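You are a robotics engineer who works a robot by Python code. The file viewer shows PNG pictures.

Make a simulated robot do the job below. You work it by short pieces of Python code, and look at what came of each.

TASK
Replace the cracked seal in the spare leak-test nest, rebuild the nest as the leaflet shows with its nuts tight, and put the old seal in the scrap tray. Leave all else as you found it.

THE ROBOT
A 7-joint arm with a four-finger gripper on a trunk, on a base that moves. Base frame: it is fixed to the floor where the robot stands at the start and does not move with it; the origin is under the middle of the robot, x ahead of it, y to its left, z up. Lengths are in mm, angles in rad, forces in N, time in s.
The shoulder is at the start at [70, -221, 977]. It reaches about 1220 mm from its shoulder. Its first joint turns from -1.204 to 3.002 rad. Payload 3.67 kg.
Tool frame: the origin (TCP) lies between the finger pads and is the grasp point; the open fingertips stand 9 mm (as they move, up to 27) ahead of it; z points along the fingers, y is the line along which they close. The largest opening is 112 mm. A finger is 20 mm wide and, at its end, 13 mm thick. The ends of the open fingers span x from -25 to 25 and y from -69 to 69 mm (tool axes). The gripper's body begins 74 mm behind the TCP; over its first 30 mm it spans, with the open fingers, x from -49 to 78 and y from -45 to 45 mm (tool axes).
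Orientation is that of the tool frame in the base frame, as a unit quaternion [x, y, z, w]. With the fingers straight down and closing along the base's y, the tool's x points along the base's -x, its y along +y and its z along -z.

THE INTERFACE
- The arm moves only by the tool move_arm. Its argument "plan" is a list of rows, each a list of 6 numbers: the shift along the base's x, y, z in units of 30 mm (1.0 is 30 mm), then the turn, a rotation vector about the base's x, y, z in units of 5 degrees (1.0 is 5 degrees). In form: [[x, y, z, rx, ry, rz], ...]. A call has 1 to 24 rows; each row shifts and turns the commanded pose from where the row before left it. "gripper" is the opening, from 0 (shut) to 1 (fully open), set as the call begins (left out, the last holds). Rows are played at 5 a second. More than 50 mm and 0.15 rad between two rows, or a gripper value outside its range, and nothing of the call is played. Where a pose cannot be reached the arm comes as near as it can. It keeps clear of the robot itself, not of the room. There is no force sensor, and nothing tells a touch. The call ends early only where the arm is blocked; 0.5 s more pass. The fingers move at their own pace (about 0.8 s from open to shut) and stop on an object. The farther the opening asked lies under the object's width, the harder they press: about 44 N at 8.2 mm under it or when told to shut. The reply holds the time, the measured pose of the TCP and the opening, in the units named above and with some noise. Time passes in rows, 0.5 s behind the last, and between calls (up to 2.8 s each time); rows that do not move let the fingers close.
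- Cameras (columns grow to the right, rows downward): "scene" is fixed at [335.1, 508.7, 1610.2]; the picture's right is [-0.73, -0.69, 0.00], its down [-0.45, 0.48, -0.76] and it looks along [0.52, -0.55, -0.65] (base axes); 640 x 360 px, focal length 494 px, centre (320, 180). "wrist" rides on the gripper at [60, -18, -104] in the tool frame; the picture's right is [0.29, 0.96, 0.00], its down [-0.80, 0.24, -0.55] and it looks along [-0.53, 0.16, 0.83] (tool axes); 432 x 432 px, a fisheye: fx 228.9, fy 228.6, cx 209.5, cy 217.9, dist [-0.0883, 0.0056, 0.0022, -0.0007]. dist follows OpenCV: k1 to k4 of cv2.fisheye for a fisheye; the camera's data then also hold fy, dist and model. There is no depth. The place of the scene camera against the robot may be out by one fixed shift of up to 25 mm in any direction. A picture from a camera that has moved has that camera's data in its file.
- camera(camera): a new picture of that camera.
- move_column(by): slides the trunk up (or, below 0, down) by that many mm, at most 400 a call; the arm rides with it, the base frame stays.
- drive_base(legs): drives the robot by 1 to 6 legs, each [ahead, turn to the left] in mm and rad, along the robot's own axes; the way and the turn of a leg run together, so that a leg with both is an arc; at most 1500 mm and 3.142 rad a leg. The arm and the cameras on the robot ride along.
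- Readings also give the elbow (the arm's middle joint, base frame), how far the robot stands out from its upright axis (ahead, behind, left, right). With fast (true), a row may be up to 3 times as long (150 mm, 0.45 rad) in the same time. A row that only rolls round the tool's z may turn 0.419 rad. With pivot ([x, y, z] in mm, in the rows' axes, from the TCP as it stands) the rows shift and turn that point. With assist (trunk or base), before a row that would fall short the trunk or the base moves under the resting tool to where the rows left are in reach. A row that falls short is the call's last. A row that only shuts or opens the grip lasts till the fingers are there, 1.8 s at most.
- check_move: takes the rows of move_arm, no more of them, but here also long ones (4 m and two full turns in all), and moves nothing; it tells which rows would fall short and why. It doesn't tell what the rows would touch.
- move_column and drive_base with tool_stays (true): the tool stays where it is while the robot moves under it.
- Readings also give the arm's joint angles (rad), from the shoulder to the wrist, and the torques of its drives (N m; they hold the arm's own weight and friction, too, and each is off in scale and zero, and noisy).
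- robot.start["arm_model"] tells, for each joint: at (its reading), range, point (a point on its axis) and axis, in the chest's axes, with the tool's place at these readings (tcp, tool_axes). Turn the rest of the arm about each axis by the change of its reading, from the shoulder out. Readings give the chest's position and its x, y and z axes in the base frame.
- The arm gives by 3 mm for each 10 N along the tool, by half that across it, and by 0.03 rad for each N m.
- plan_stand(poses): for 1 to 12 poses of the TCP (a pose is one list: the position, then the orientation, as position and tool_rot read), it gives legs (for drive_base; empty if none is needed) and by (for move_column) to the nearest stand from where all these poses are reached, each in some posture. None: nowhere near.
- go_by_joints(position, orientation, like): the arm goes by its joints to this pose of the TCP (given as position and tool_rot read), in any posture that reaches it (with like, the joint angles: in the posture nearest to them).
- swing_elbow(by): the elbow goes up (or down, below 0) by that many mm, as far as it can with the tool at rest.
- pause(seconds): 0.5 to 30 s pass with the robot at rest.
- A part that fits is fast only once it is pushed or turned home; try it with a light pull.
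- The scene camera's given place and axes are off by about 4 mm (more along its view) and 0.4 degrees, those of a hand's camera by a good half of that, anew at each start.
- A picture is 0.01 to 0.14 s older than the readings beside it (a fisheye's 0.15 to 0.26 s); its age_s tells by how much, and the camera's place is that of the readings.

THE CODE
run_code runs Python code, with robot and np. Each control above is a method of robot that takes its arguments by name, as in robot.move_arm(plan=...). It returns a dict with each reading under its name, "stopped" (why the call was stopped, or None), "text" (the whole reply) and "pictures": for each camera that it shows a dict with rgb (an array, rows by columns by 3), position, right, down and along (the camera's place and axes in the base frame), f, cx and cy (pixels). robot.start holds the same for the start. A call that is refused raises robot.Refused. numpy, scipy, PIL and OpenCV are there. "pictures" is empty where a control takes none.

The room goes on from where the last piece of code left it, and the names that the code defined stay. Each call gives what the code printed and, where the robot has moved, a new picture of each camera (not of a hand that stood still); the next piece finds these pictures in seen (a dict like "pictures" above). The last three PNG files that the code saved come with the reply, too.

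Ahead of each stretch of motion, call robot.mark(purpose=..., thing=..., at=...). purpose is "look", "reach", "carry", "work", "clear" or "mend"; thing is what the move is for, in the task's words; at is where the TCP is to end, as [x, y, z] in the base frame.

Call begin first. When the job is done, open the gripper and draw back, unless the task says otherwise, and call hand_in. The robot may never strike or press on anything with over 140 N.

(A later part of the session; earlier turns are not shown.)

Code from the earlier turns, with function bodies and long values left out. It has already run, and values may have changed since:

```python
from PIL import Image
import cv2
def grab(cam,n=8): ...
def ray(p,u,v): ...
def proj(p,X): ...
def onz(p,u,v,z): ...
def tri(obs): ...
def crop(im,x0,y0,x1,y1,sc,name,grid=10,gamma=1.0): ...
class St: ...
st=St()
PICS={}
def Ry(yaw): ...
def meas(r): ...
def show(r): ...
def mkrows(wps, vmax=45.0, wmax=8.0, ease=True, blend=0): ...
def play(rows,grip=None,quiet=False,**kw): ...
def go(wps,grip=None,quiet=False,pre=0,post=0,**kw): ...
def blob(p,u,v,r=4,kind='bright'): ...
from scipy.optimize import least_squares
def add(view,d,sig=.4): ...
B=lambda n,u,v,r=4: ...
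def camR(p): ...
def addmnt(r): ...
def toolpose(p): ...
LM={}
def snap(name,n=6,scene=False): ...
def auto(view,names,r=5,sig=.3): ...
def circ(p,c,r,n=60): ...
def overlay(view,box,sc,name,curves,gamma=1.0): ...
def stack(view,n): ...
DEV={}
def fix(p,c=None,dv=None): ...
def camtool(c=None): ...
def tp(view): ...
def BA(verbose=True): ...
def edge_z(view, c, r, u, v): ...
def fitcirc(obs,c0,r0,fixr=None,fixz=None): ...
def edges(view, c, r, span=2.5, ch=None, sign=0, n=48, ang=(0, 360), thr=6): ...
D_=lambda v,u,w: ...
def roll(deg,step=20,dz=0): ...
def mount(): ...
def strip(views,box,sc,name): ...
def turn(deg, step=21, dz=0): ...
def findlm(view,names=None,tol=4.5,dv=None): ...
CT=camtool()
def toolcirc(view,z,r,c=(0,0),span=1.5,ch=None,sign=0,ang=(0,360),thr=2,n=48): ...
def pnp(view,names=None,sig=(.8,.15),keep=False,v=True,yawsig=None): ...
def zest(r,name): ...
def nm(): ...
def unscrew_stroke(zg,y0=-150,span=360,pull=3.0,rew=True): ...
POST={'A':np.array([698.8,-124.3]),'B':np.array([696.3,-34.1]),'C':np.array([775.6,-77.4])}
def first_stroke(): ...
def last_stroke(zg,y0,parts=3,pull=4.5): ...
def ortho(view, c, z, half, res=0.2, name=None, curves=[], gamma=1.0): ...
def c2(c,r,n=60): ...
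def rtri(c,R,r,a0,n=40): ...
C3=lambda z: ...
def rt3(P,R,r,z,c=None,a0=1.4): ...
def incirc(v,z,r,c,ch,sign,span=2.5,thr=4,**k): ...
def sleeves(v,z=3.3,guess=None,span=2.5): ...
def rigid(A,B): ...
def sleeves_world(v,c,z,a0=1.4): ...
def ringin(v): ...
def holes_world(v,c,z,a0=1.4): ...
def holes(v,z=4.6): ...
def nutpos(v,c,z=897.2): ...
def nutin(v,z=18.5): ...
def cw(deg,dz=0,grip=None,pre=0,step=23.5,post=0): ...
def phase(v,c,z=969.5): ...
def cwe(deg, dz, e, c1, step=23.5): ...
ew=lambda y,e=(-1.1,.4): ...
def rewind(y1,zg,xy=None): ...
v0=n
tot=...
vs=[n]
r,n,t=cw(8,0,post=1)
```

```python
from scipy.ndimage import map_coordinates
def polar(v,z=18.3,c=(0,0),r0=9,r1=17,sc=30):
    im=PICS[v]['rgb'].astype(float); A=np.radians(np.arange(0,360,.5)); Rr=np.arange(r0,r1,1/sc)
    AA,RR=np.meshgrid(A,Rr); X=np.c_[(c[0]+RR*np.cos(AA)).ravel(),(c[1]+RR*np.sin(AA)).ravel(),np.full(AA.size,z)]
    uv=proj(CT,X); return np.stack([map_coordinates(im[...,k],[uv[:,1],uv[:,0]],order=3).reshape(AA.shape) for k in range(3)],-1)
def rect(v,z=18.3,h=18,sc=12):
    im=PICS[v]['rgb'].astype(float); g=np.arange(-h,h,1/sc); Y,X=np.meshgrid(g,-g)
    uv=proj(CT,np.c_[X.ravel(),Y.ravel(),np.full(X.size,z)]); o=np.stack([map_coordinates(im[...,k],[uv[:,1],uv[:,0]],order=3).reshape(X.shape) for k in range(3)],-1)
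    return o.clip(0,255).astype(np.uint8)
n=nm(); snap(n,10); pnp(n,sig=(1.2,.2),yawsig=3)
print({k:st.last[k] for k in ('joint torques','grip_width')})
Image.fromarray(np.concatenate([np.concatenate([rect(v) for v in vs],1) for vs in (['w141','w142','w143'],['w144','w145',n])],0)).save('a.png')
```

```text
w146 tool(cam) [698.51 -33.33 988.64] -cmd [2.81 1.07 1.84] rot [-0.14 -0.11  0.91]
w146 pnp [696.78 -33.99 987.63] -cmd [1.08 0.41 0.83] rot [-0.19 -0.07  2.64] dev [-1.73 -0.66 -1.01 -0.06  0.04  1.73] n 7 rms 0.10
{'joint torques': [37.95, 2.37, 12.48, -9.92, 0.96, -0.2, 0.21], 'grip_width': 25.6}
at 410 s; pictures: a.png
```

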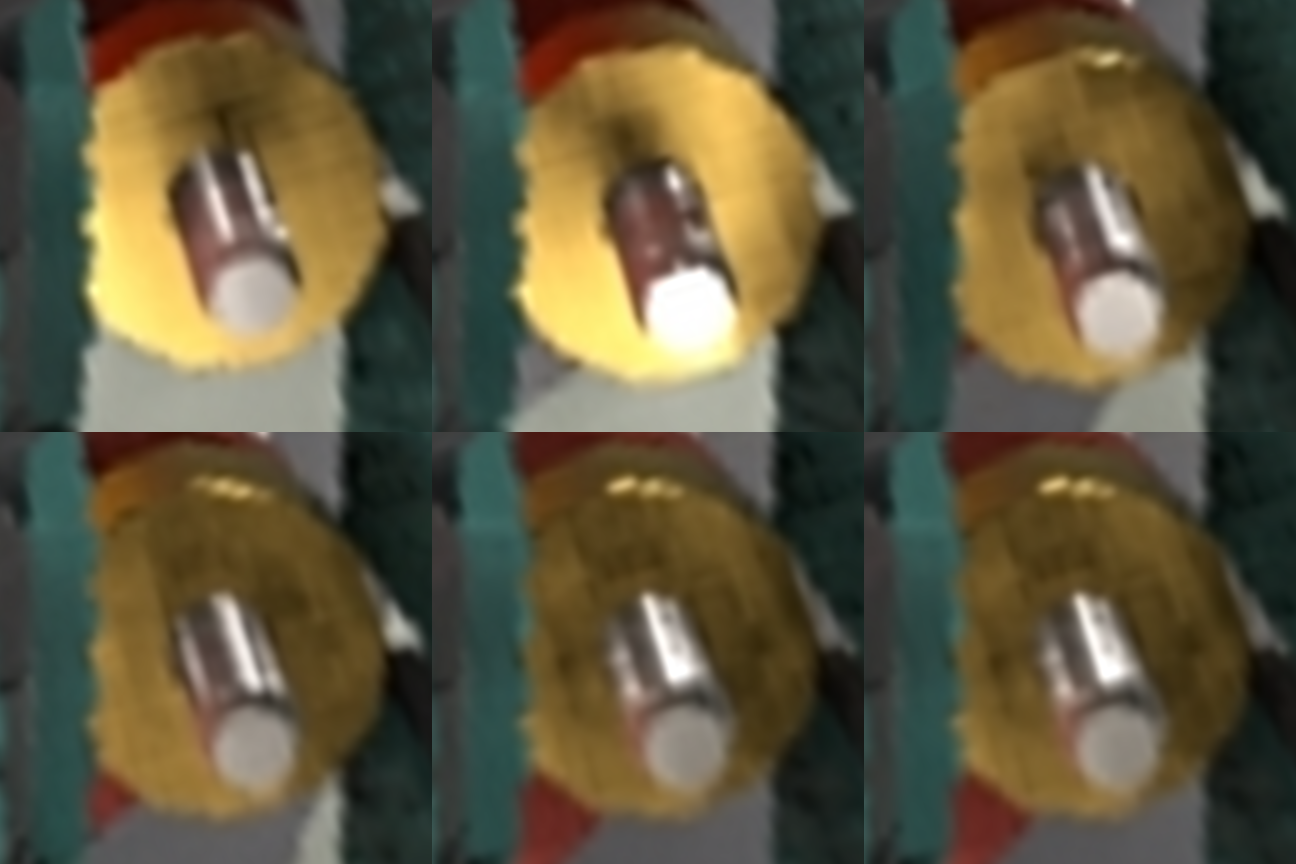

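```python
from scipy.ndimage import gaussian_filter
def grain(v,z=18.3,sc=6):
    o=rect(v,z,18,sc).astype(float); g=np.log(o[...,0]+o[...,1]+1)
    gg=np.arange(-18,18,1/sc); Y,X=np.meshgrid(gg,-gg)
    m=(np.hypot(X+.2,Y)<11.8)&(Y>-10)
    # mask the stud
    d=np.min([np.hypot(X+k*7.3,Y-k*2.4) for k in np.linspace(0,1,8)],0); m&=d>5.6
    mf=m.astype(float); lo=gaussian_filter(g*mf,6)/np.maximum(gaussian_filter(mf,6),1e-6); h=(g-lo)*mf
    out=[]
    A=np.arange(0,180,1.)
    for a in np.radians(A):
        s=(X*np.cos(a)+Y*np.sin(a))[m]; b=((s+18)/.35).astype(int); S=np.bincount(b,h[m]); N=np.bincount(b)
        out.append((S**2/np.maximum(N,1)).sum()/(h[m]**2).sum())
    return A,np.array(out),h
ims=[]
for v in ['w141','w142','w143','w144','w146']:
    A,o,h=grain(v); o2=gaussian_filter(o,1.5,mode='wrap'); o90=o2[:90]+o2[90:]
    yw=PICS[v]['yaw']+(tp(v)[1]*Ry(PICS[v]['yaw']).inv()).as_rotvec(degrees=True)[2]
    k=np.argsort(-o2*((o2>np.roll(o2,1))&(o2>np.roll(o2,-1))))[:3]
    print(v,'yaw %.1f'%yw,'peaks',A[k],o2[k],'mod90',A[np.argmax(o90)])
    ims.append(cv2.resize((128+h*1500).clip(0,255).astype(np.uint8),None,fx=1.5,fy=1.5))
Image.fromarray(np.concatenate(ims,1)).save('a.png')
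```

```text
w141 yaw 70.7 peaks [ 74. 164.   0.] [0.31 0.1  0.08] mod90 74.0
w142 yaw 47.8 peaks [ 88.  22. 149.] [0.36 0.17 0.08] mod90 89.0
w143 yaw 30.2 peaks [89. 65. 77.] [0.28 0.26 0.25] mod90 65.0
w144 yaw 21.7 peaks [ 88.  54. 108.] [0.25 0.15 0.09] mod90 87.0
w146 yaw 11.6 peaks [71. 56. 42.] [0.25 0.17 0.12] mod90 71.0
at 410 s; pictures: a.png
```

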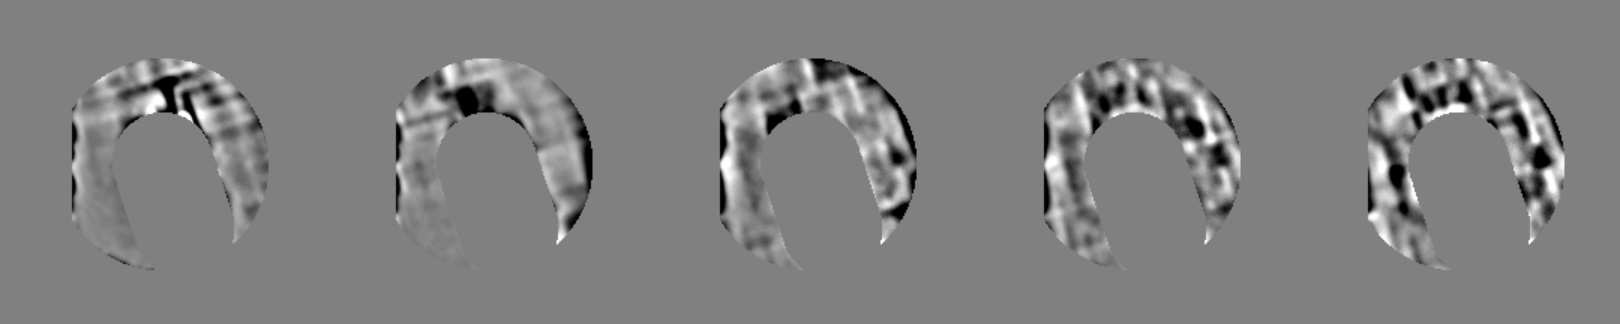

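```python
r,n,t=cw(20,0,post=1); n=nm(); snap(n,10); pnp(n,sig=(1.2,.2),yawsig=3)
A,o,h=grain(n); o2=gaussian_filter(o,1.5,mode='wrap'); k=np.argsort(-o2*((o2>np.roll(o2,1))&(o2>np.roll(o2,-1))))[:4]; print(A[k],o2[k])
Image.fromarray(np.concatenate([rect(v) for v in ['w144','w146',n]],1)).save('a.png')
```

```text
t 411.2 cmd [695.7 -34.4 986.8] yaw -11.0 dp [0.  0.  0.6] drot [-0.01 -0.11  0.45] w 25.2 q7 0.946 tq [36.02, 3.84, 11.61, -10.59, 1.13, -0.19, 0.32] 
w147 tool(cam) [696.68 -34.33 987.81] -cmd [0.98 0.07 1.01] rot [ 0.03 -0.09  0.42]
no landmarks
w148 tool(cam) [696.68 -34.33 987.81] -cmd [0.98 0.07 1.01] rot [ 0.03 -0.09  0.42]
no landmarks
[ 73.  59. 109.  45.] [0.24 0.21 0.18 0.14]
at 411 s; pictures: scene, wrist, a.png
```

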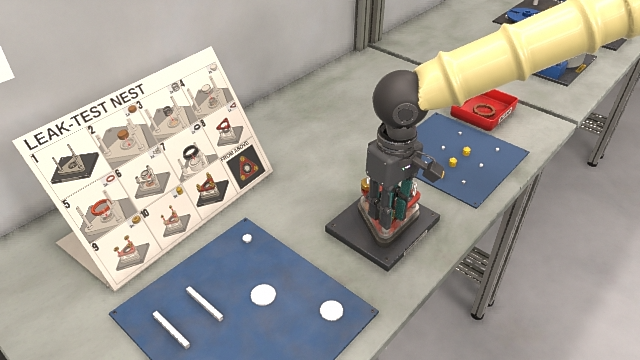

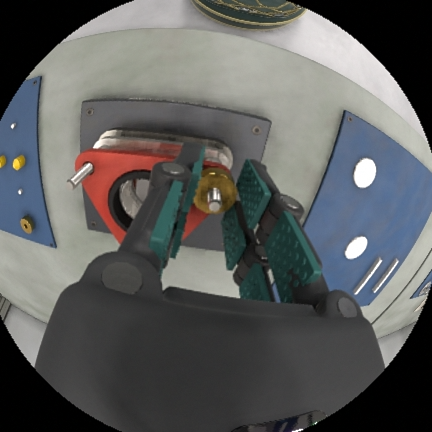

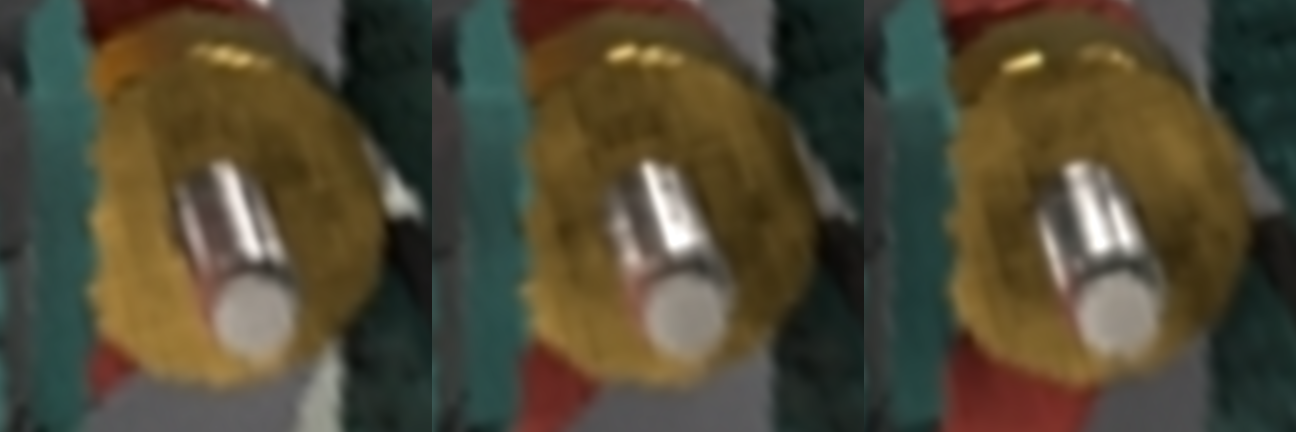

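```python
robot.mark(purpose='clear',thing='nut on the left post',at=[695.7,-34.4,1025])
go((695.9,-34.4,1024,-11),grip=40,pre=1,vmax=25)
robot.mark(purpose='reach',thing='third nut',at=[832,-291.7,915.6])
go([(730,-90,1040,15),(815,-255,1020,80),(832,-291.7,975,90),(832,-291.7,940,90)],blend=35,post=2)
n=nm(); snap(n,4); c=nutpos(n,(832,-291.5)); t,R=tp(n); print('nut - tool',c-t[:2])
crop(PICS[n],130,80,330,260,4,'a.png')
```

```text
t 412.7 cmd [ 695.9  -34.4 1024. ] yaw -11.0 dp [-0.1  0.7 -1.7] drot [ 0.22 -0.14 -0.14] w 39.9 q7 0.934 tq [37.49, 4.35, 10.85, -12.53, 0.06, 0.01, -0.07] 
t 416.4 cmd [ 832.  -291.7  940. ] yaw 90.0 dp [-0.9 -0.1 -0.5] drot [ 0.16  0.   -0.16] w 39.9 q7 -1.0 tq [45.65, -8.98, 17.75, -7.75, 0.06, 0.04, 0.05] 
w149 tool(cam) [ 831.88 -291.36  938.78] -cmd [-0.12  0.34 -1.22] rot [ 0.15  0.06 -0.13]
hole [ 833.47 -292.1   897.2     4.3 ] rim [ 833.67 -292.23  897.2    13.81]
nut - tool [ 1.68 -0.8 ]
at 416 s; pictures: scene, wrist, a.png
```

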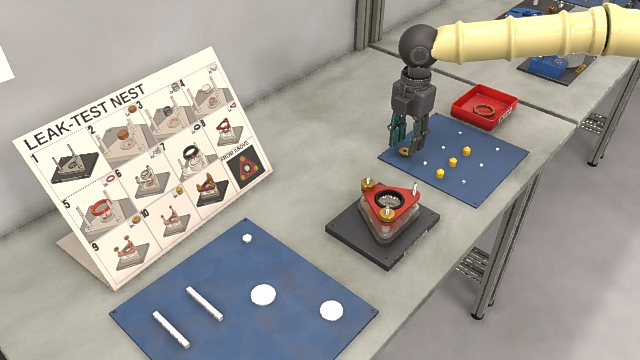

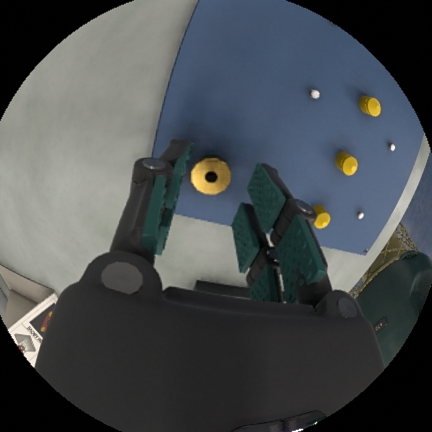

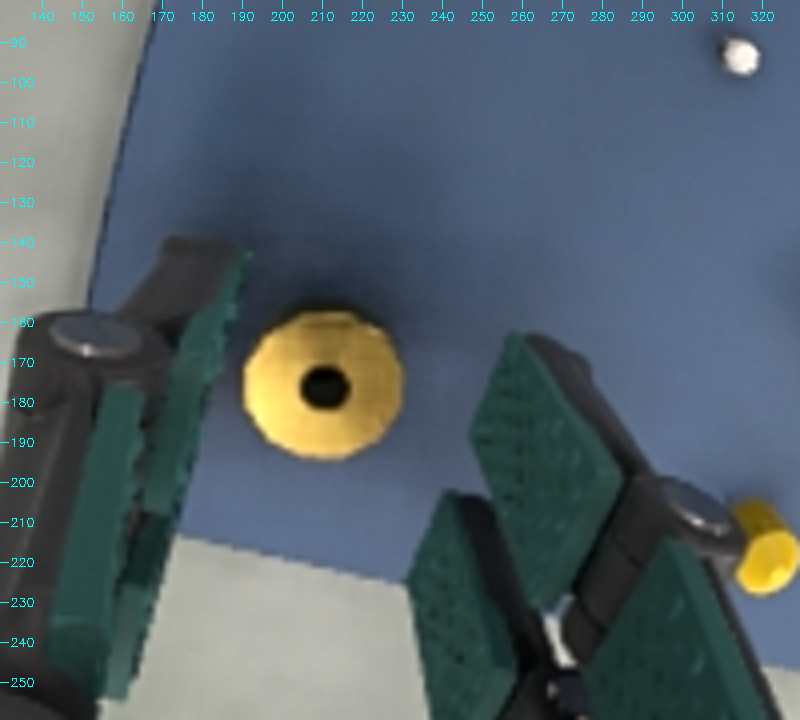

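```python
go((833.5,-292.3,915.8,90),vmax=15)
play([[0]*6]*2,grip=14)
n=nm(); snap(n,4)
for z in (17.5,18,18.5):
    print(z,toolcirc(n,z,4.3,(0,0),1.8,(1,0,0),1,thr=3),toolcirc(n,z,13.7,(0,0),1.8,(1,0,-1),-1,ang=(135,225),thr=3))
strip([n,'w115'],(170,150,260,240),6,'a.png')
```

```text
t 417.3 cmd [ 833.5 -292.3  915.8] yaw 90.0 dp [-2.  -0.5 -1.7] drot [ 0.16  0.   -0.16] w 39.9 q7 -0.997 tq [46.19, -8.02, 17.59, -7.02, 0.09, 0.03, -0.05] 
t 418.0 cmd [ 833.5 -292.3  915.8] yaw 90.0 dp [-2.  -0.9 -2. ] drot [ 0.16  0.   -0.16] w 25.2 q7 -0.997 tq [47.35, -9.07, 17.98, -7.4, 0.04, -0.01, 0.02] 
w150 tool(cam) [ 832.85 -293.26  914.98] -cmd [-0.65 -0.96 -0.82] rot [ 0.2   0.21 -0.17]
17.5 (array([-0.54,  0.52,  4.41]), 48) (array([-0.03,  0.5 , 14.35]), 48)
18 (array([-0.79,  0.63,  4.42]), 48) (array([-0.38,  0.59, 14.31]), 48)
18.5 (array([-1.03,  0.71,  4.43]), 48) (array([-0.96,  0.6 , 14.04]), 43)
at 418 s; pictures: scene, wrist, a.png
```

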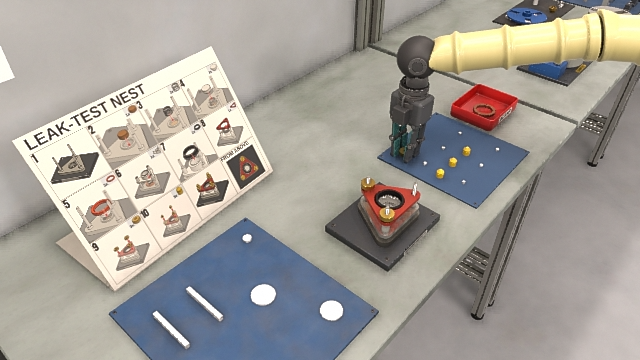

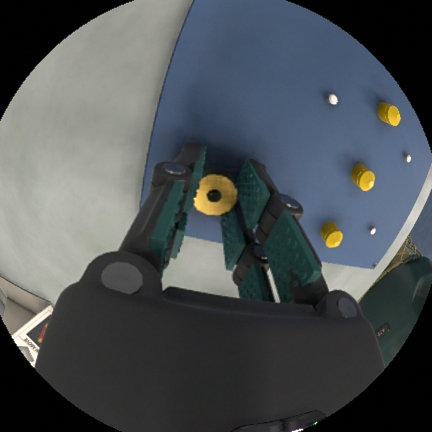

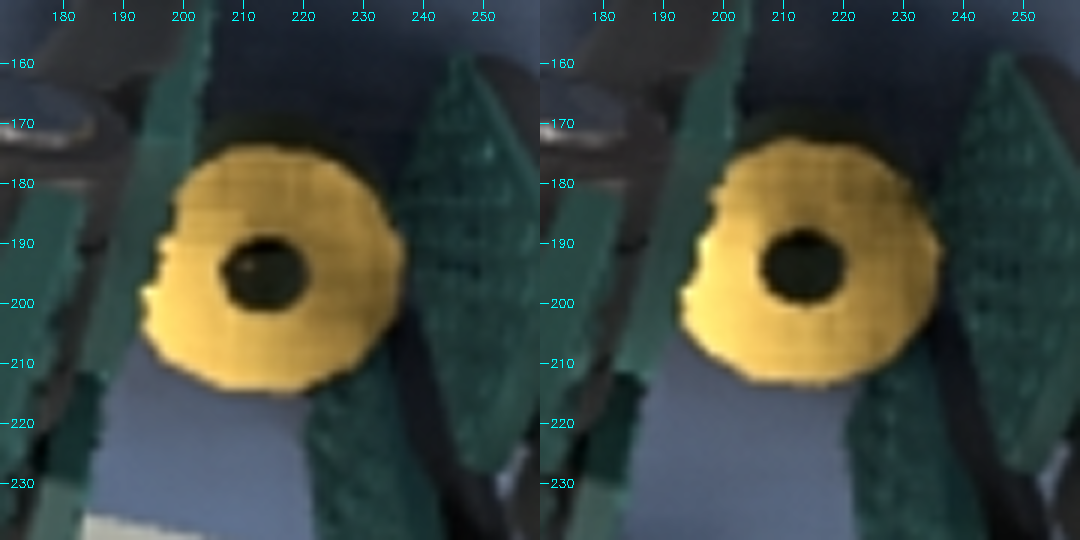

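```python
robot.mark(purpose='carry',thing='third nut',at=[699,-124,1022])
go([(833.5,-292.3,985,98),(780,-225,1040,145),(699.3,-124.1,1040,195),(699.3,-124.1,1022,200)],blend=35,wmax=8.4,post=3)
n=nm(); snap(n,4); t,R=pnp(n)
print('post in tool',R.inv().apply(np.r_[POST['A'],984.4]-t))
for z in (17.4,):
    print(z,toolcirc(n,z,4.3,(-.5,0.5),1.4,(1,0,0),1,thr=3),toolcirc(n,z,13.7,(-.5,0.5),1.6,(1,0,-1),-1,ang=(135,225),thr=3))
strip([n,'w134'],(150,120,290,260),4,'a.png')
```

```text
t 421.8 cmd [ 699.3 -124.1 1022. ] yaw 200.0 dp [-0.3  2.1  0.2] drot [-0.11 -0.02 -0.08] w 25.2 q7 -2.482 tq [40.6, -3.87, 18.47, -6.63, 0.03, 0.01, 0.04] 
w151 tool(cam) [ 700.59 -122.16 1021.06] -cmd [ 1.29  1.94 -0.94] rot [-0.15 -0.04 -0.13]
w151 pnp [ 699.64 -122.45 1021.16] -cmd [ 0.34  1.65 -0.84] rot [-0.04 -0.   -0.11] dev [-0.95 -0.29  0.1   0.11  0.04  0.02] n 8 rms 0.18
post in tool [-1.41  1.43 36.77]
17.4 (array([-0.52,  0.27,  4.45]), 38) (array([ 0.27,  0.64, 14.28]), 48)
at 422 s; pictures: scene, wrist, a.png
```

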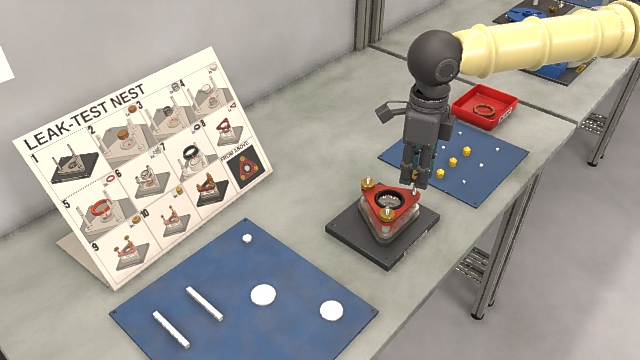

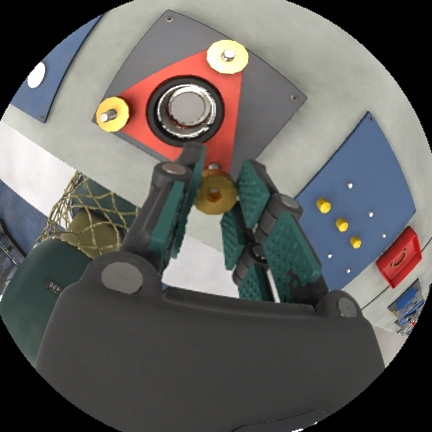

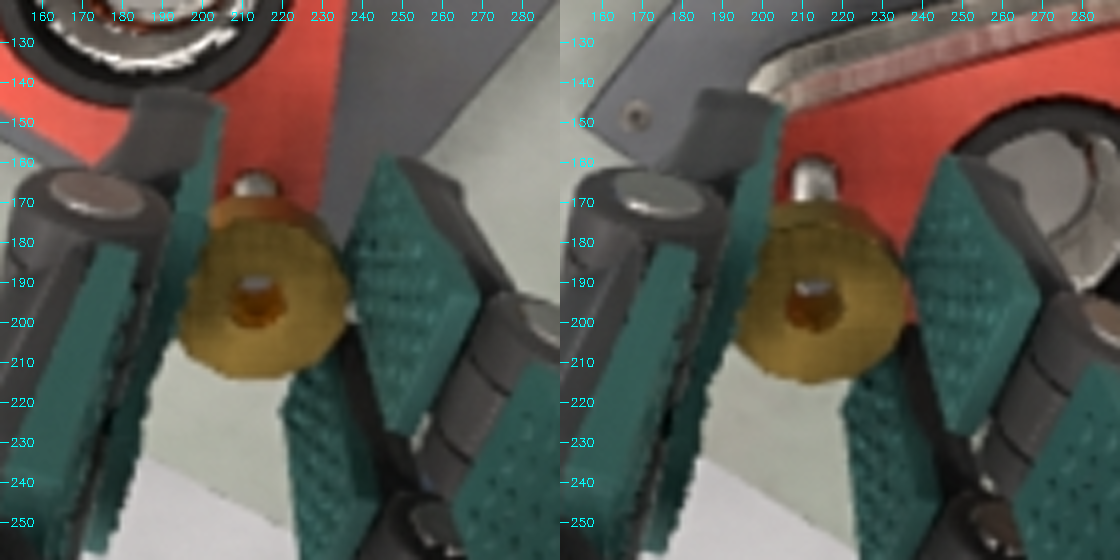

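```python
rows=mkrows([(698.8,-125.2,1017,200)],vmax=6)+[[0,0,-3/30,0,0,0]]*3+[[0]*6]*2
play(rows)
n=nm(); snap(n,4); t,R=pnp(n)
print('post in tool',R.inv().apply(np.r_[POST['A'],984.4]-t))
print(toolcirc(n,17.4,4.3,(-.5,0.5),1.4,(1,0,0),1,thr=3))
strip([n,'w135'],(150,120,290,260),4,'a.png')
```

```text
t 423.2 cmd [ 698.8 -125.2 1008. ] yaw 200.0 dp [-1.4  0.5  0.3] drot [-0.11 -0.02 -0.08] w 25.2 q7 -2.475 tq [41.52, -3.93, 18.67, -6.92, 0.38, 0.02, -0.02] 
w152 tool(cam) [ 698.85 -124.49 1008.1 ] -cmd [0.05 0.71 0.1 ] rot [-0.12 -0.09 -0.03]
w152 pnp [ 697.92 -123.91 1008.3 ] -cmd [-0.88  1.29  0.3 ] rot [ 0.03 -0.1  -0.15] dev [-0.93  0.58  0.2   0.15 -0.01 -0.12] n 8 rms 0.13
post in tool [ 0.65  0.66 23.9 ]
(array([-0.46,  0.5 ,  4.34]), 45)
at 423 s; pictures: scene, wrist, a.png
```

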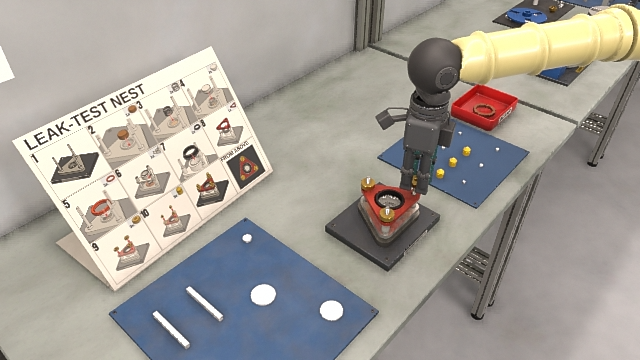

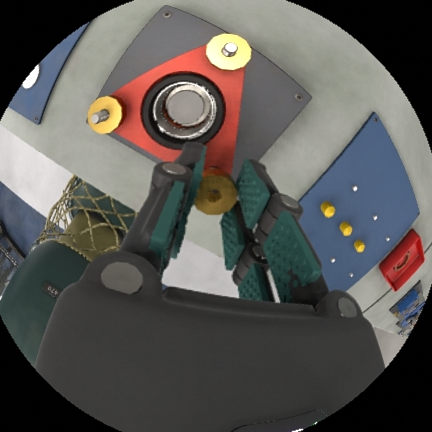

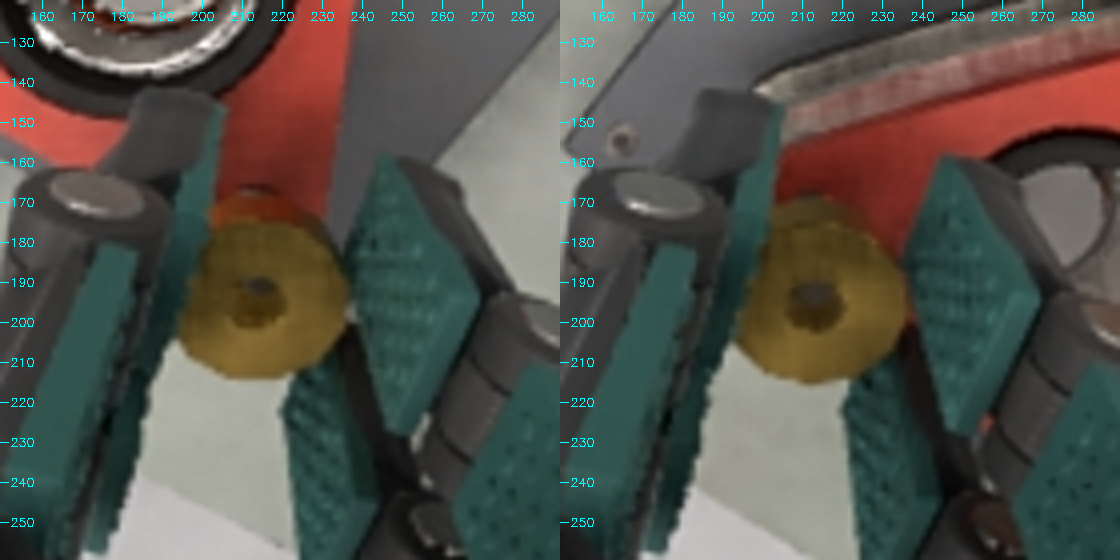

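```python
robot.mark(purpose='work',thing='third nut',at=[698.5,-124.8,987])
go((699.2,-125.0,989.6,200),vmax=8,post=1)
n=nm(); snap(n,3); t,R=pnp(n)
if t[2]<993:
    e=(-.5,.4); pv=ew(st.yaw,e); rows=[[-0.5/30,0.4/30,-1.2/30,0,0,-1.6]]+roll(-342,23.5)
    print(robot.check_move(plan=rows)['text'])
    r=play(rows,pivot=[float(a) for a in pv],quiet=True); st.p=st.p+pv-ew(st.yaw,e); show(r)
    n=nm(); snap(n,3); t,R=pnp(n,sig=(1.2,.2),yawsig=3)
```

```text
t 424.3 cmd [ 699.2 -125.   989.6] yaw 200.0 dp [-1.9  0.7  2.5] drot [-0.13  0.09 -0.08] w 25.2 q7 -2.466 tq [38.97, -4.43, 17.66, -4.3, 0.62, 0.27, 0.07] 
w153 tool(cam) [ 698.28 -124.17  992.55] -cmd [-0.92  0.83  2.95] rot [-0.07  0.   -0.17]
w153 pnp [ 698.31 -124.26  991.28] -cmd [-0.89  0.74  1.68] rot [ 0.08  0.02 -0.06] dev [ 0.03 -0.09 -1.27  0.15  0.01  0.11] n 8 rms 0.13
every row is in reach
t 427.9 cmd [ 698.6  -124.55  988.4 ] yaw -150.0 dp [-0.4  -0.65  1.6 ] drot [ 0.09 -0.33 -0.23] w 25.2 q7 2.623 tq [31.48, 10.51, -1.63, -11.41, -0.03, -0.84, -0.03] 
w154 tool(cam) [ 699.94 -124.39  989.42] -cmd [1.34 0.16 1.02] rot [ 0.22 -0.27 -0.35]
w154 pnp [ 701.6  -125.23  991.66] -cmd [ 3.   -0.67  3.26] rot [ 0.08 -0.48  3.7 ] dev [ 1.66 -0.84  2.25 -0.15 -0.21  4.05] n 1 rms 0.15
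at 428 s; pictures: scene, wrist
```

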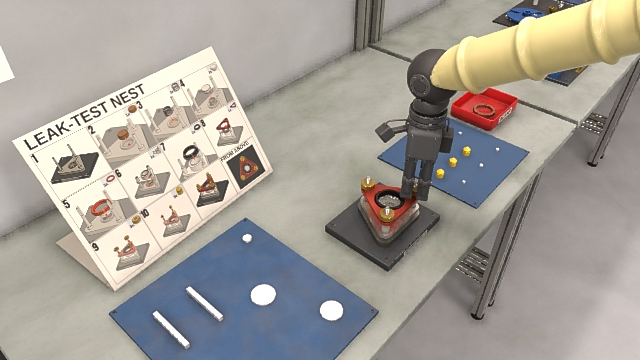

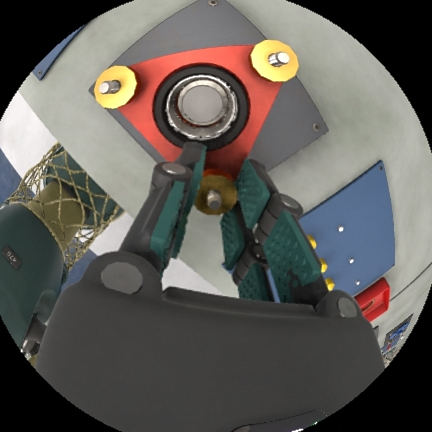

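```python
rewind(210,990.6,(698.1,-124.8)); r,n,t=cw(360,-1.5,grip=14,pre=2); v1=n
if abs(r['joint torques'][6])<.25:
    rewind(210,989.35); r,n,t=cw(360,-1.5,grip=14,pre=2)
strip(['w153','w154',v1,n],(170,140,260,240),4,'a.png')
```

```text
t 436.1 cmd [ 698.1 -124.8  989.1] yaw -150.0 dp [-0.3 -0.6  1.7] drot [ 0.2  -0.3  -0.57] w 25.3 q7 2.653 tq [33.17, 9.23, -0.54, -12.03, 0.23, -0.81, 0.0] 
w155 tool(cam) [ 699.3  -124.55  990.5 ] -cmd [1.2  0.25 1.4 ] rot [ 0.03 -0.36 -0.59]
w155 pnp [ 698.66 -124.72  989.55] -cmd [0.56 0.08 0.45] rot [ 0.22 -0.33  1.67] dev [-0.64 -0.17 -0.95  0.19  0.03  2.26] n 5 rms 0.12
t 444.4 cmd [ 698.1  -124.8   987.85] yaw -150.0 dp [-0.3   0.4   1.85] drot [ 0.48 -0.46 -0.57] w 25.2 q7 2.67 tq [32.02, 9.75, -0.99, -12.02, -0.1, -0.63, -0.19] 
w156 tool(cam) [ 698.85 -124.94  988.57] -cmd [ 0.75 -0.14  0.72] rot [ 0.22 -0.47 -0.53]
w156 pnp [ 700.6  -125.8   991.02] -cmd [ 2.5  -1.    3.17] rot [ 0.09 -0.69  3.61] dev [ 1.75 -0.86  2.45 -0.15 -0.22  4.14] n 1 rms 0.15
at 444 s; pictures: scene, wrist, a.png
```

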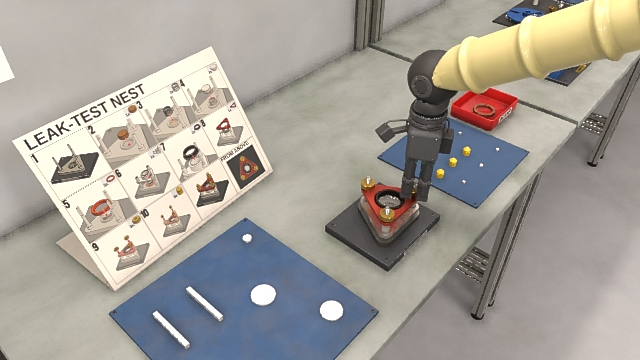

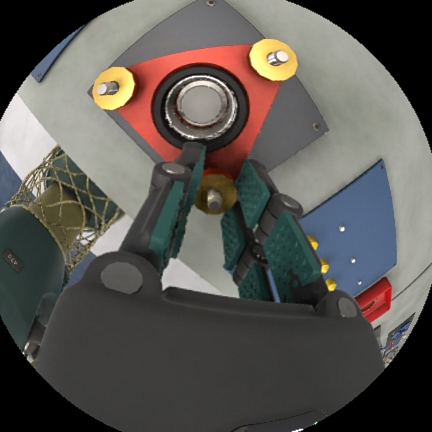

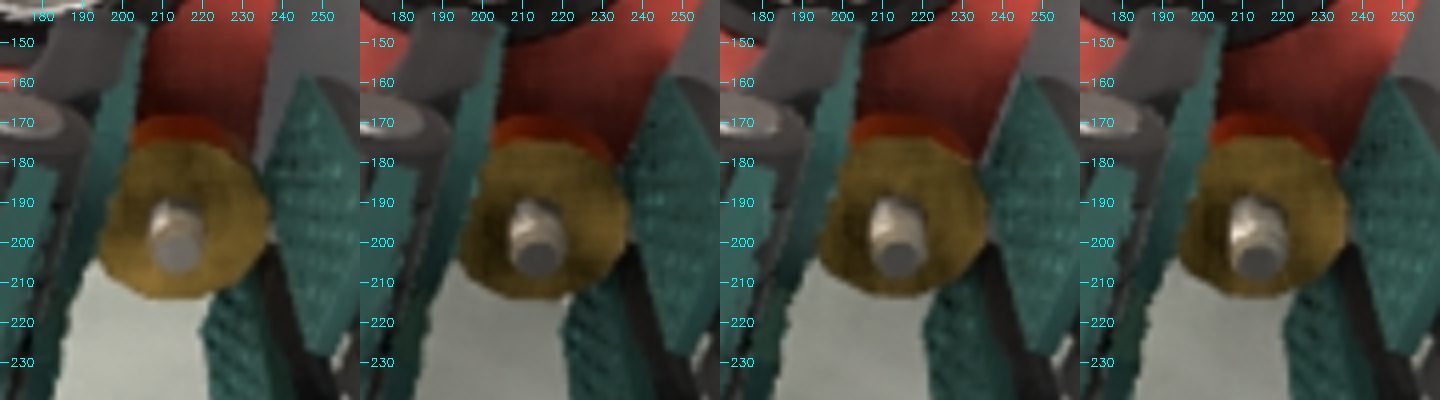

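```python
def pnp2(v):
    best=None
    for y in (0,1,2,3,4,5):
        for dz in (-1.5,0,1.5):
            d=findlm(v,None,dv=np.r_[0,0,dz,0,0,y])
            if best is None or len(d)>len(best[0]): best=(d,np.r_[0,0,dz,0,0,y])
    d,x=best; S=np.array([1.2]*3+[.2]*2+[4.])
    for it in range(2):
        ns=list(d); X=np.array([LM[k] for k in ns]); U=np.array([d[k] for k in ns])
        sol=least_squares(lambda x: np.r_[((proj(fix(v,dv=x),X)-U)/.3).ravel(),x/S],x,loss='soft_l1',f_scale=1.5); x=sol.x
        if it==0: d=findlm(v,None,dv=x,tol=1.5)
    DEV[v]=x; t,R=tp(v); print(v,t,x,len(ns)); return t,R
def nutrim(v,z=17.5):
    return toolcirc(v,z,13.8,(-.5,.4),1.6,(1,0,-1),-1,ang=(135,225),thr=2)
for v in ['w153','w154','w155','w156']:
    t,R=pnp2(v); p=R.inv().apply(np.r_[POST['A'],984.4]-t); print('  stud top in tool',p,'rim',nutrim(v), 'nut bottom edge x',nutrim(v)[0][0]-nutrim(v)[0][2])
Image.fromarray(np.concatenate([rect(v,17.5,18,10) for v in ['w153','w154','w155','w156']],1)).save('a.png')
Image.fromarray(np.concatenate([rect(v,17.5,18,10) for v in ['w136','w137','w138','w139']],1)).save('b.png')
```

```text
w153 [ 698.27 -124.32  991.25] [-0.01 -0.15 -1.3   0.16  0.01  0.13] 8
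  stud top in tool [0.5  0.17 6.85] rim (array([-0.4 ,  0.6 , 13.73]), 48) nut bottom edge x -14.12664473844125
w154 [ 698.79 -124.77  989.16] [-1.15 -0.38 -0.26  0.04  0.    6.3 ] 5
  stud top in tool [ 0.25 -0.37  4.76] rim (array([-1.49,  0.52, 12.89]), 48) nut bottom edge x -14.380620376267778
w155 [ 698.66 -124.72  989.56] [-0.65 -0.18 -0.95  0.19  0.03  2.26] 5
  stud top in tool [ 0.31 -0.28  5.16] rim (array([ 0.73,  0.59, 14.13]), 48) nut bottom edge x -13.401314900862223
w156 [ 698.77 -124.94  987.68] [-0.08  0.01 -0.89  0.22 -0.01  5.83] 5
  stud top in tool [ 0.36 -0.49  3.29] rim (array([-0.43,  0.58, 13.11]), 48) nut bottom edge x -13.541536897120636
at 444 s; pictures: a.png, b.png
```

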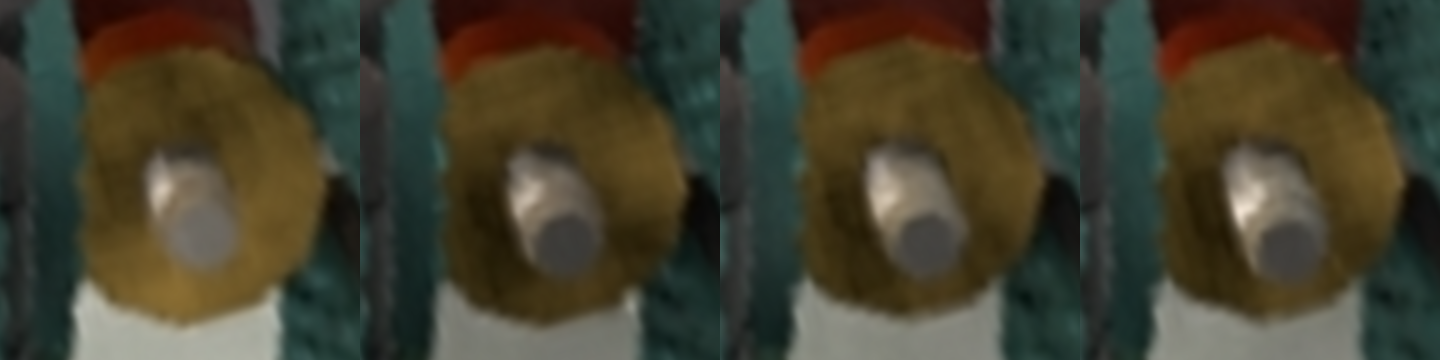

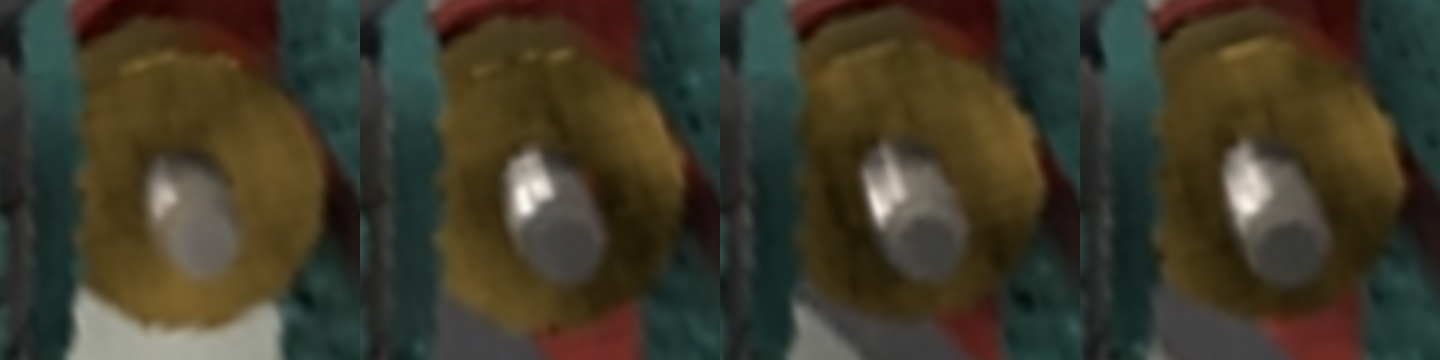

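```python
rewind(210,988.1); r,n,t=cw(360,-1.4,grip=14,pre=2); vs=[n]
if abs(r['joint torques'][6])<.3:
    rewind(115,986.9); r,n,t=cw(60,-.1,grip=14,pre=2); vs.append(n); tot=60
    while abs(r['joint torques'][6])<.3 and tot<200:
        r,n,t=cw(20,-.05); tot+=20; vs.append(n)
    print('total',tot)
    if .3<=abs(r['joint torques'][6])<.8:
        r,n,t=cw(8,0); vs.append(n)
Image.fromarray(np.concatenate([rect(v,18.3,18,10) for v in vs[-4:]],1)).save('a.png')
```

```text
t 453.2 cmd [ 698.1 -124.8  986.7] yaw -150.0 dp [0.1 1.4 0.8] drot [ 0.39 -0.13 -0.2 ] w 24.9 q7 2.69 tq [31.18, 10.35, 1.18, -11.84, 0.79, -0.8, 0.09] 
w157 tool(cam) [ 699.87 -123.84  987.  ] -cmd [1.77 0.96 0.3 ] rot [ 0.43 -0.22 -0.18]
w157 pnp [ 699.36 -124.54  986.75] -cmd [1.26 0.26 0.05] rot [ 0.48 -0.19  4.66] dev [-0.51 -0.7  -0.25  0.05  0.    4.84] n 4 rms 0.07
t 458.3 cmd [ 698.1 -124.8  986.8] yaw 55.0 dp [0.1 0.8 1.5] drot [-0.15 -0.21  1.1 ] w 25.6 q7 -0.106 tq [36.01, -4.58, 13.05, -7.04, 0.99, -0.61, 0.51] 
w158 tool(cam) [ 699.58 -124.79  988.83] -cmd [1.48 0.01 2.03] rot [-0.06 -0.28  1.15]
w158 pnp [ 699.04 -123.94  987.86] -cmd [0.94 0.86 1.06] rot [ 0.05 -0.29  4.51] dev [-0.54  0.85 -0.97  0.1  -0.01  3.36] n 4 rms 0.08
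total 60
t 458.9 cmd [ 698.1 -124.8  986.8] yaw 47.0 dp [0.3 1.2 1.5] drot [-0.12 -0.3   0.8 ] w 25.6 q7 0.019 tq [35.28, -3.76, 14.2, -7.23, 0.96, -0.48, 0.15] 
w159 tool(cam) [ 700.31 -126.01  988.04] -cmd [ 2.21 -1.21  1.24] rot [-0.09 -0.28  0.85]
w159 pnp [ 698.94 -124.23  987.83] -cmd [0.84 0.57 1.03] rot [-0.02 -0.3   5.4 ] dev [-1.37  1.78 -0.21  0.06 -0.01  4.55] n 5 rms 0.12
at 459 s; pictures: scene, wrist, a.png
```

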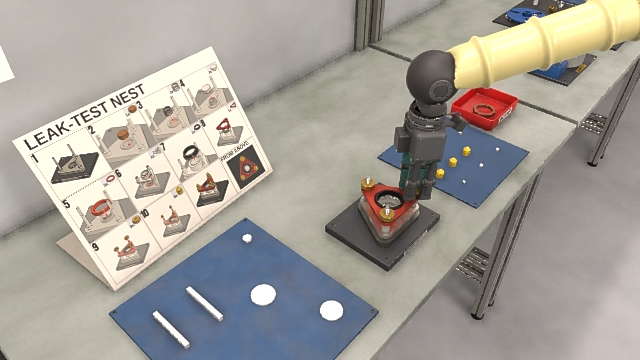

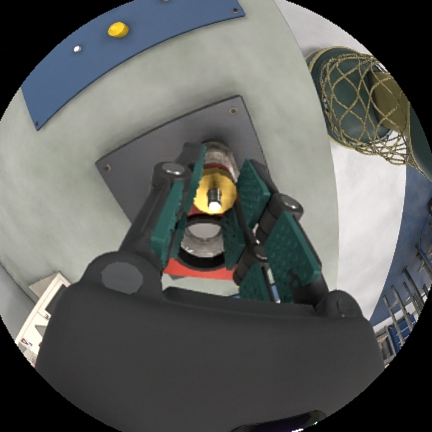

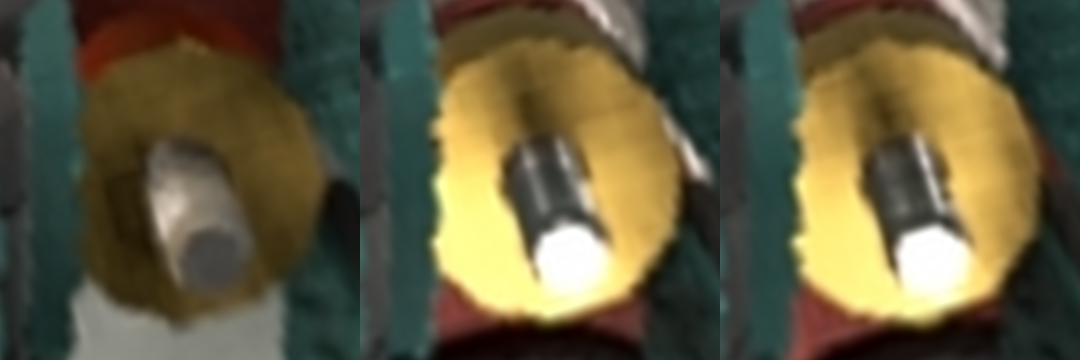

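```python
n0=nm(); snap(n0,10); pnp2(n0)
r,n,t=cw(20,0); n=nm(); snap(n,10); pnp2(n)
def grain2(v,z=18.3,sc=6):
    o=rect(v,z,18,sc).astype(float); g=np.log(o[...,1]+o[...,2]*.5+1)
    gg=np.arange(-18,18,1/sc); Y,X=np.meshgrid(gg,-gg)
    m=(np.hypot(X+.2,Y)<11.5)&(Y>-8.5)
    d=np.min([np.hypot(X+k*7.6,Y-k*2.6) for k in np.linspace(0,1,8)],0); m&=d>6.0
    mf=m.astype(float); lo=gaussian_filter(g*mf,4)/np.maximum(gaussian_filter(mf,4),1e-6); h=(g-lo)*mf
    s=np.std(h[m]); h=h.clip(-1.5*s,1.5*s)
    out=[]; A=np.arange(0,180,1.)
    for a in np.radians(A):
        q=(X*np.cos(a)+Y*np.sin(a))[m]; b=((q+18)/.35).astype(int); S=np.bincount(b,h[m]); N=np.bincount(b)
        out.append((S**2/np.maximum(N,1)).sum()/(h[m]**2).sum())
    return A,np.array(out),h/s
ims=[]
for v in ['w158',n0,n]:
    A,o,h=grain2(v); o2=gaussian_filter(o,1.5,mode='wrap'); k=np.argsort(-o2*((o2>np.roll(o2,1))&(o2>np.roll(o2,-1))))[:4]
    yw=PICS[v]['yaw']+(tp(v)[1]*Ry(PICS[v]['yaw']).inv()).as_rotvec(degrees=True)[2]; print(v,'yaw %.1f'%yw,A[k],o2[k])
    ims.append(np.repeat(cv2.resize((128+h*70).clip(0,255).astype(np.uint8),(432,432))[...,None],3,2))
Image.fromarray(np.concatenate([np.concatenate([rect(v) for v in ['w158',n0,n]],1),np.concatenate(ims,1)],0)).save('a.png')
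```

```text
w160 tool(cam) [ 700.31 -126.01  988.04] -cmd [ 2.21 -1.21  1.24] rot [-0.09 -0.28  0.85]
w160 [ 698.91 -124.22  987.82] [-1.39  1.78 -0.22  0.06 -0.01  4.56] 5
t 459.7 cmd [ 698.1 -124.8  986.8] yaw 27.0 dp [0.1 0.7 1.5] drot [ 0.19 -0.31  0.29] w 25.1 q7 0.335 tq [35.57, -4.12, 12.01, -7.57, 0.84, -1.2, 0.37] 
w161 tool(cam) [ 698.37 -124.67  989.52] -cmd [0.27 0.13 2.72] rot [ 0.26 -0.27  0.31]
w161 pnp [ 698.75 -124.34  987.51] -cmd [0.65 0.46 0.71] rot [ 0.2  -0.19  2.16] dev [ 0.38  0.33 -2.01 -0.07  0.07  1.85] n 8 rms 0.13
w162 tool(cam) [ 698.37 -124.67  989.52] -cmd [0.27 0.13 2.72] rot [ 0.26 -0.27  0.31]
w162 [ 698.75 -124.35  987.53] [ 0.38  0.32 -1.99 -0.06  0.08  1.85] 8
w158 yaw 59.5 [ 71. 168.   0.  26.] [0.36 0.17 0.07 0.06]
w160 yaw 52.4 [ 69. 165. 156.   8.] [0.38 0.09 0.08 0.07]
w162 yaw 29.2 [ 73. 177. 166. 108.] [0.32 0.09 0.08 0.08]
at 460 s; pictures: scene, wrist, a.png
```

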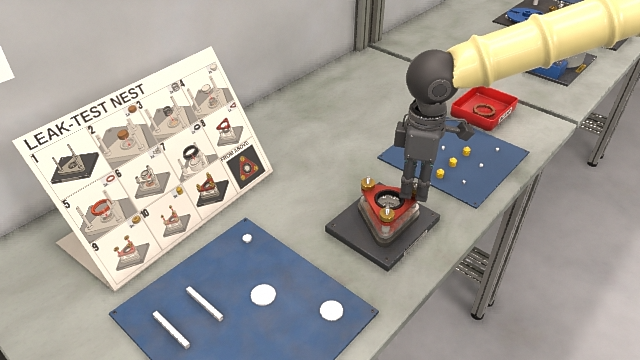

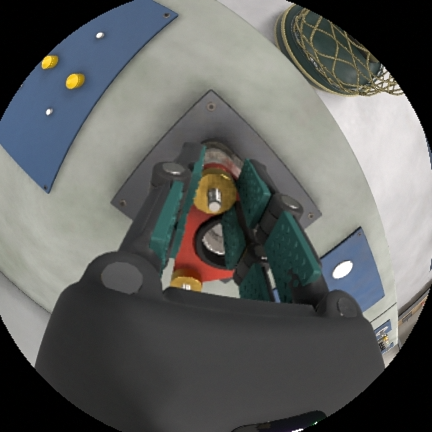

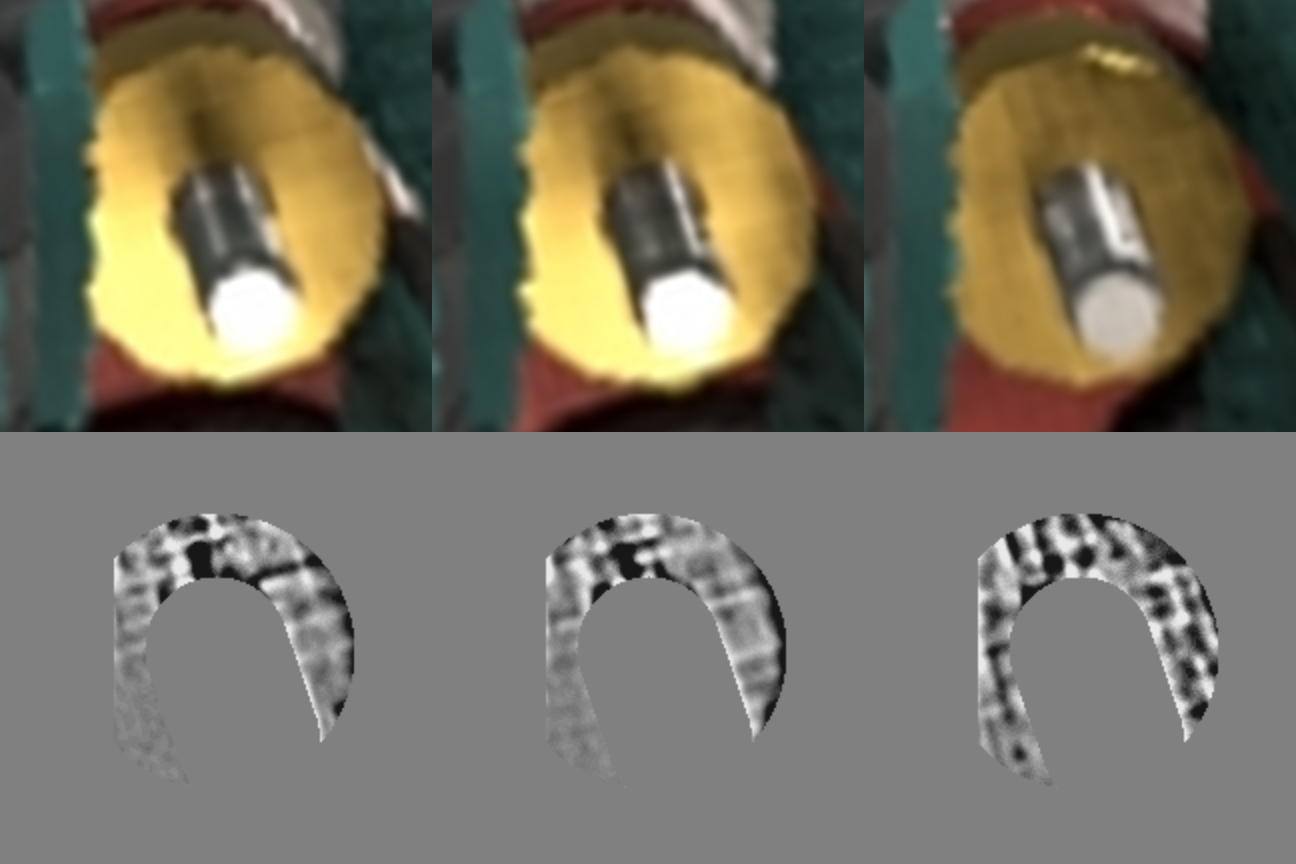

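```python
def polyphase(v,z=18.3,show=False):
    im=PICS[v]['rgb'].astype(float); s=im.sum(2)+1
    yel=(im[...,1]-im[...,2]); br=im[...,0]+im[...,1]
    rs=np.linspace(11.8,15.8,81); pts=[]
    for a in np.r_[np.arange(-38,62,1.5),np.arange(112,228,1.5)]:
        ar=np.radians(a); uv=proj(CT,np.c_[rs*np.cos(ar),.3+rs*np.sin(ar),z+0*rs])
        y=map_coordinates(yel if a>100 else br,[uv[:,1],uv[:,0]],order=3); d=-np.gradient(y); k=np.argmax(d)
        if 2<k<78 and d[k]>.25: pts.append([rs[k]*np.cos(ar),.3+rs[k]*np.sin(ar)])
    pts=np.array(pts); res=[]
    for ph in np.arange(0,30,1.):
        def f(x):
            q=pts-x[:2]; a=np.degrees(np.arctan2(q[:,1],q[:,0])); return np.hypot(*q.T)*np.cos(np.radians((a-ph)%30-15))-x[2]
        sol=least_squares(f,[0,.3,13.5],loss='cauchy',f_scale=.15); res.append(sol.cost)
    res=np.array(res); return np.argmin(res),res.min()/res.mean(),len(pts)
for grp in (['w126','w127','w128','w129','w130'],['w141','w142','w143','w144','w146','w148'],['w157','w158','w160','w162']):
    for v in grp:
        ph,q,N=polyphase(v); yw=PICS[v]['yaw']+(tp(v)[1]*Ry(PICS[v]['yaw']).inv()).as_rotvec(degrees=True)[2]
        print(v,'yaw %.1f phase in tool %d  world %.0f  q %.2f n %d  w %.1f'%(yw,ph,(yw-ph)%30,q,N,PICS[v]['w']))
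    print()
```

```text
w126 yaw 65.7 phase in tool 1  world 5  q 0.55 n 145  w 25.3
w127 yaw 47.9 phase in tool 29  world 19  q 0.63 n 145  w 25.3
w128 yaw 25.7 phase in tool 29  world 27  q 0.77 n 138  w 25.3
w129 yaw 19.8 phase in tool 15  world 5  q 0.96 n 144  w 25.4
w130 yaw 14.3 phase in tool 20  world 24  q 0.70 n 145  w 25.4

w141 yaw 70.7 phase in tool 11  world 30  q 0.68 n 145  w 26.0
w142 yaw 47.8 phase in tool 6  world 12  q 0.64 n 145  w 25.3
w143 yaw 30.2 phase in tool 18  world 12  q 0.93 n 145  w 25.6
w144 yaw 21.7 phase in tool 20  world 2  q 0.90 n 144  w 25.6
w146 yaw 11.6 phase in tool 16  world 26  q 0.86 n 145  w 25.6
w148 yaw -10.6 phase in tool 4  world 15  q 0.78 n 139  w 25.2

w157 yaw -145.3 phase in tool 29  world 6  q 0.88 n 144  w 24.9
w158 yaw 59.5 phase in tool 23  world 7  q 0.81 n 145  w 25.6
w160 yaw 52.4 phase in tool 20  world 2  q 0.74 n 145  w 25.6
w162 yaw 29.2 phase in tool 1  world 28  q 0.87 n 142  w 25.1
at 460 s; pictures: none, as the robot has not moved
```

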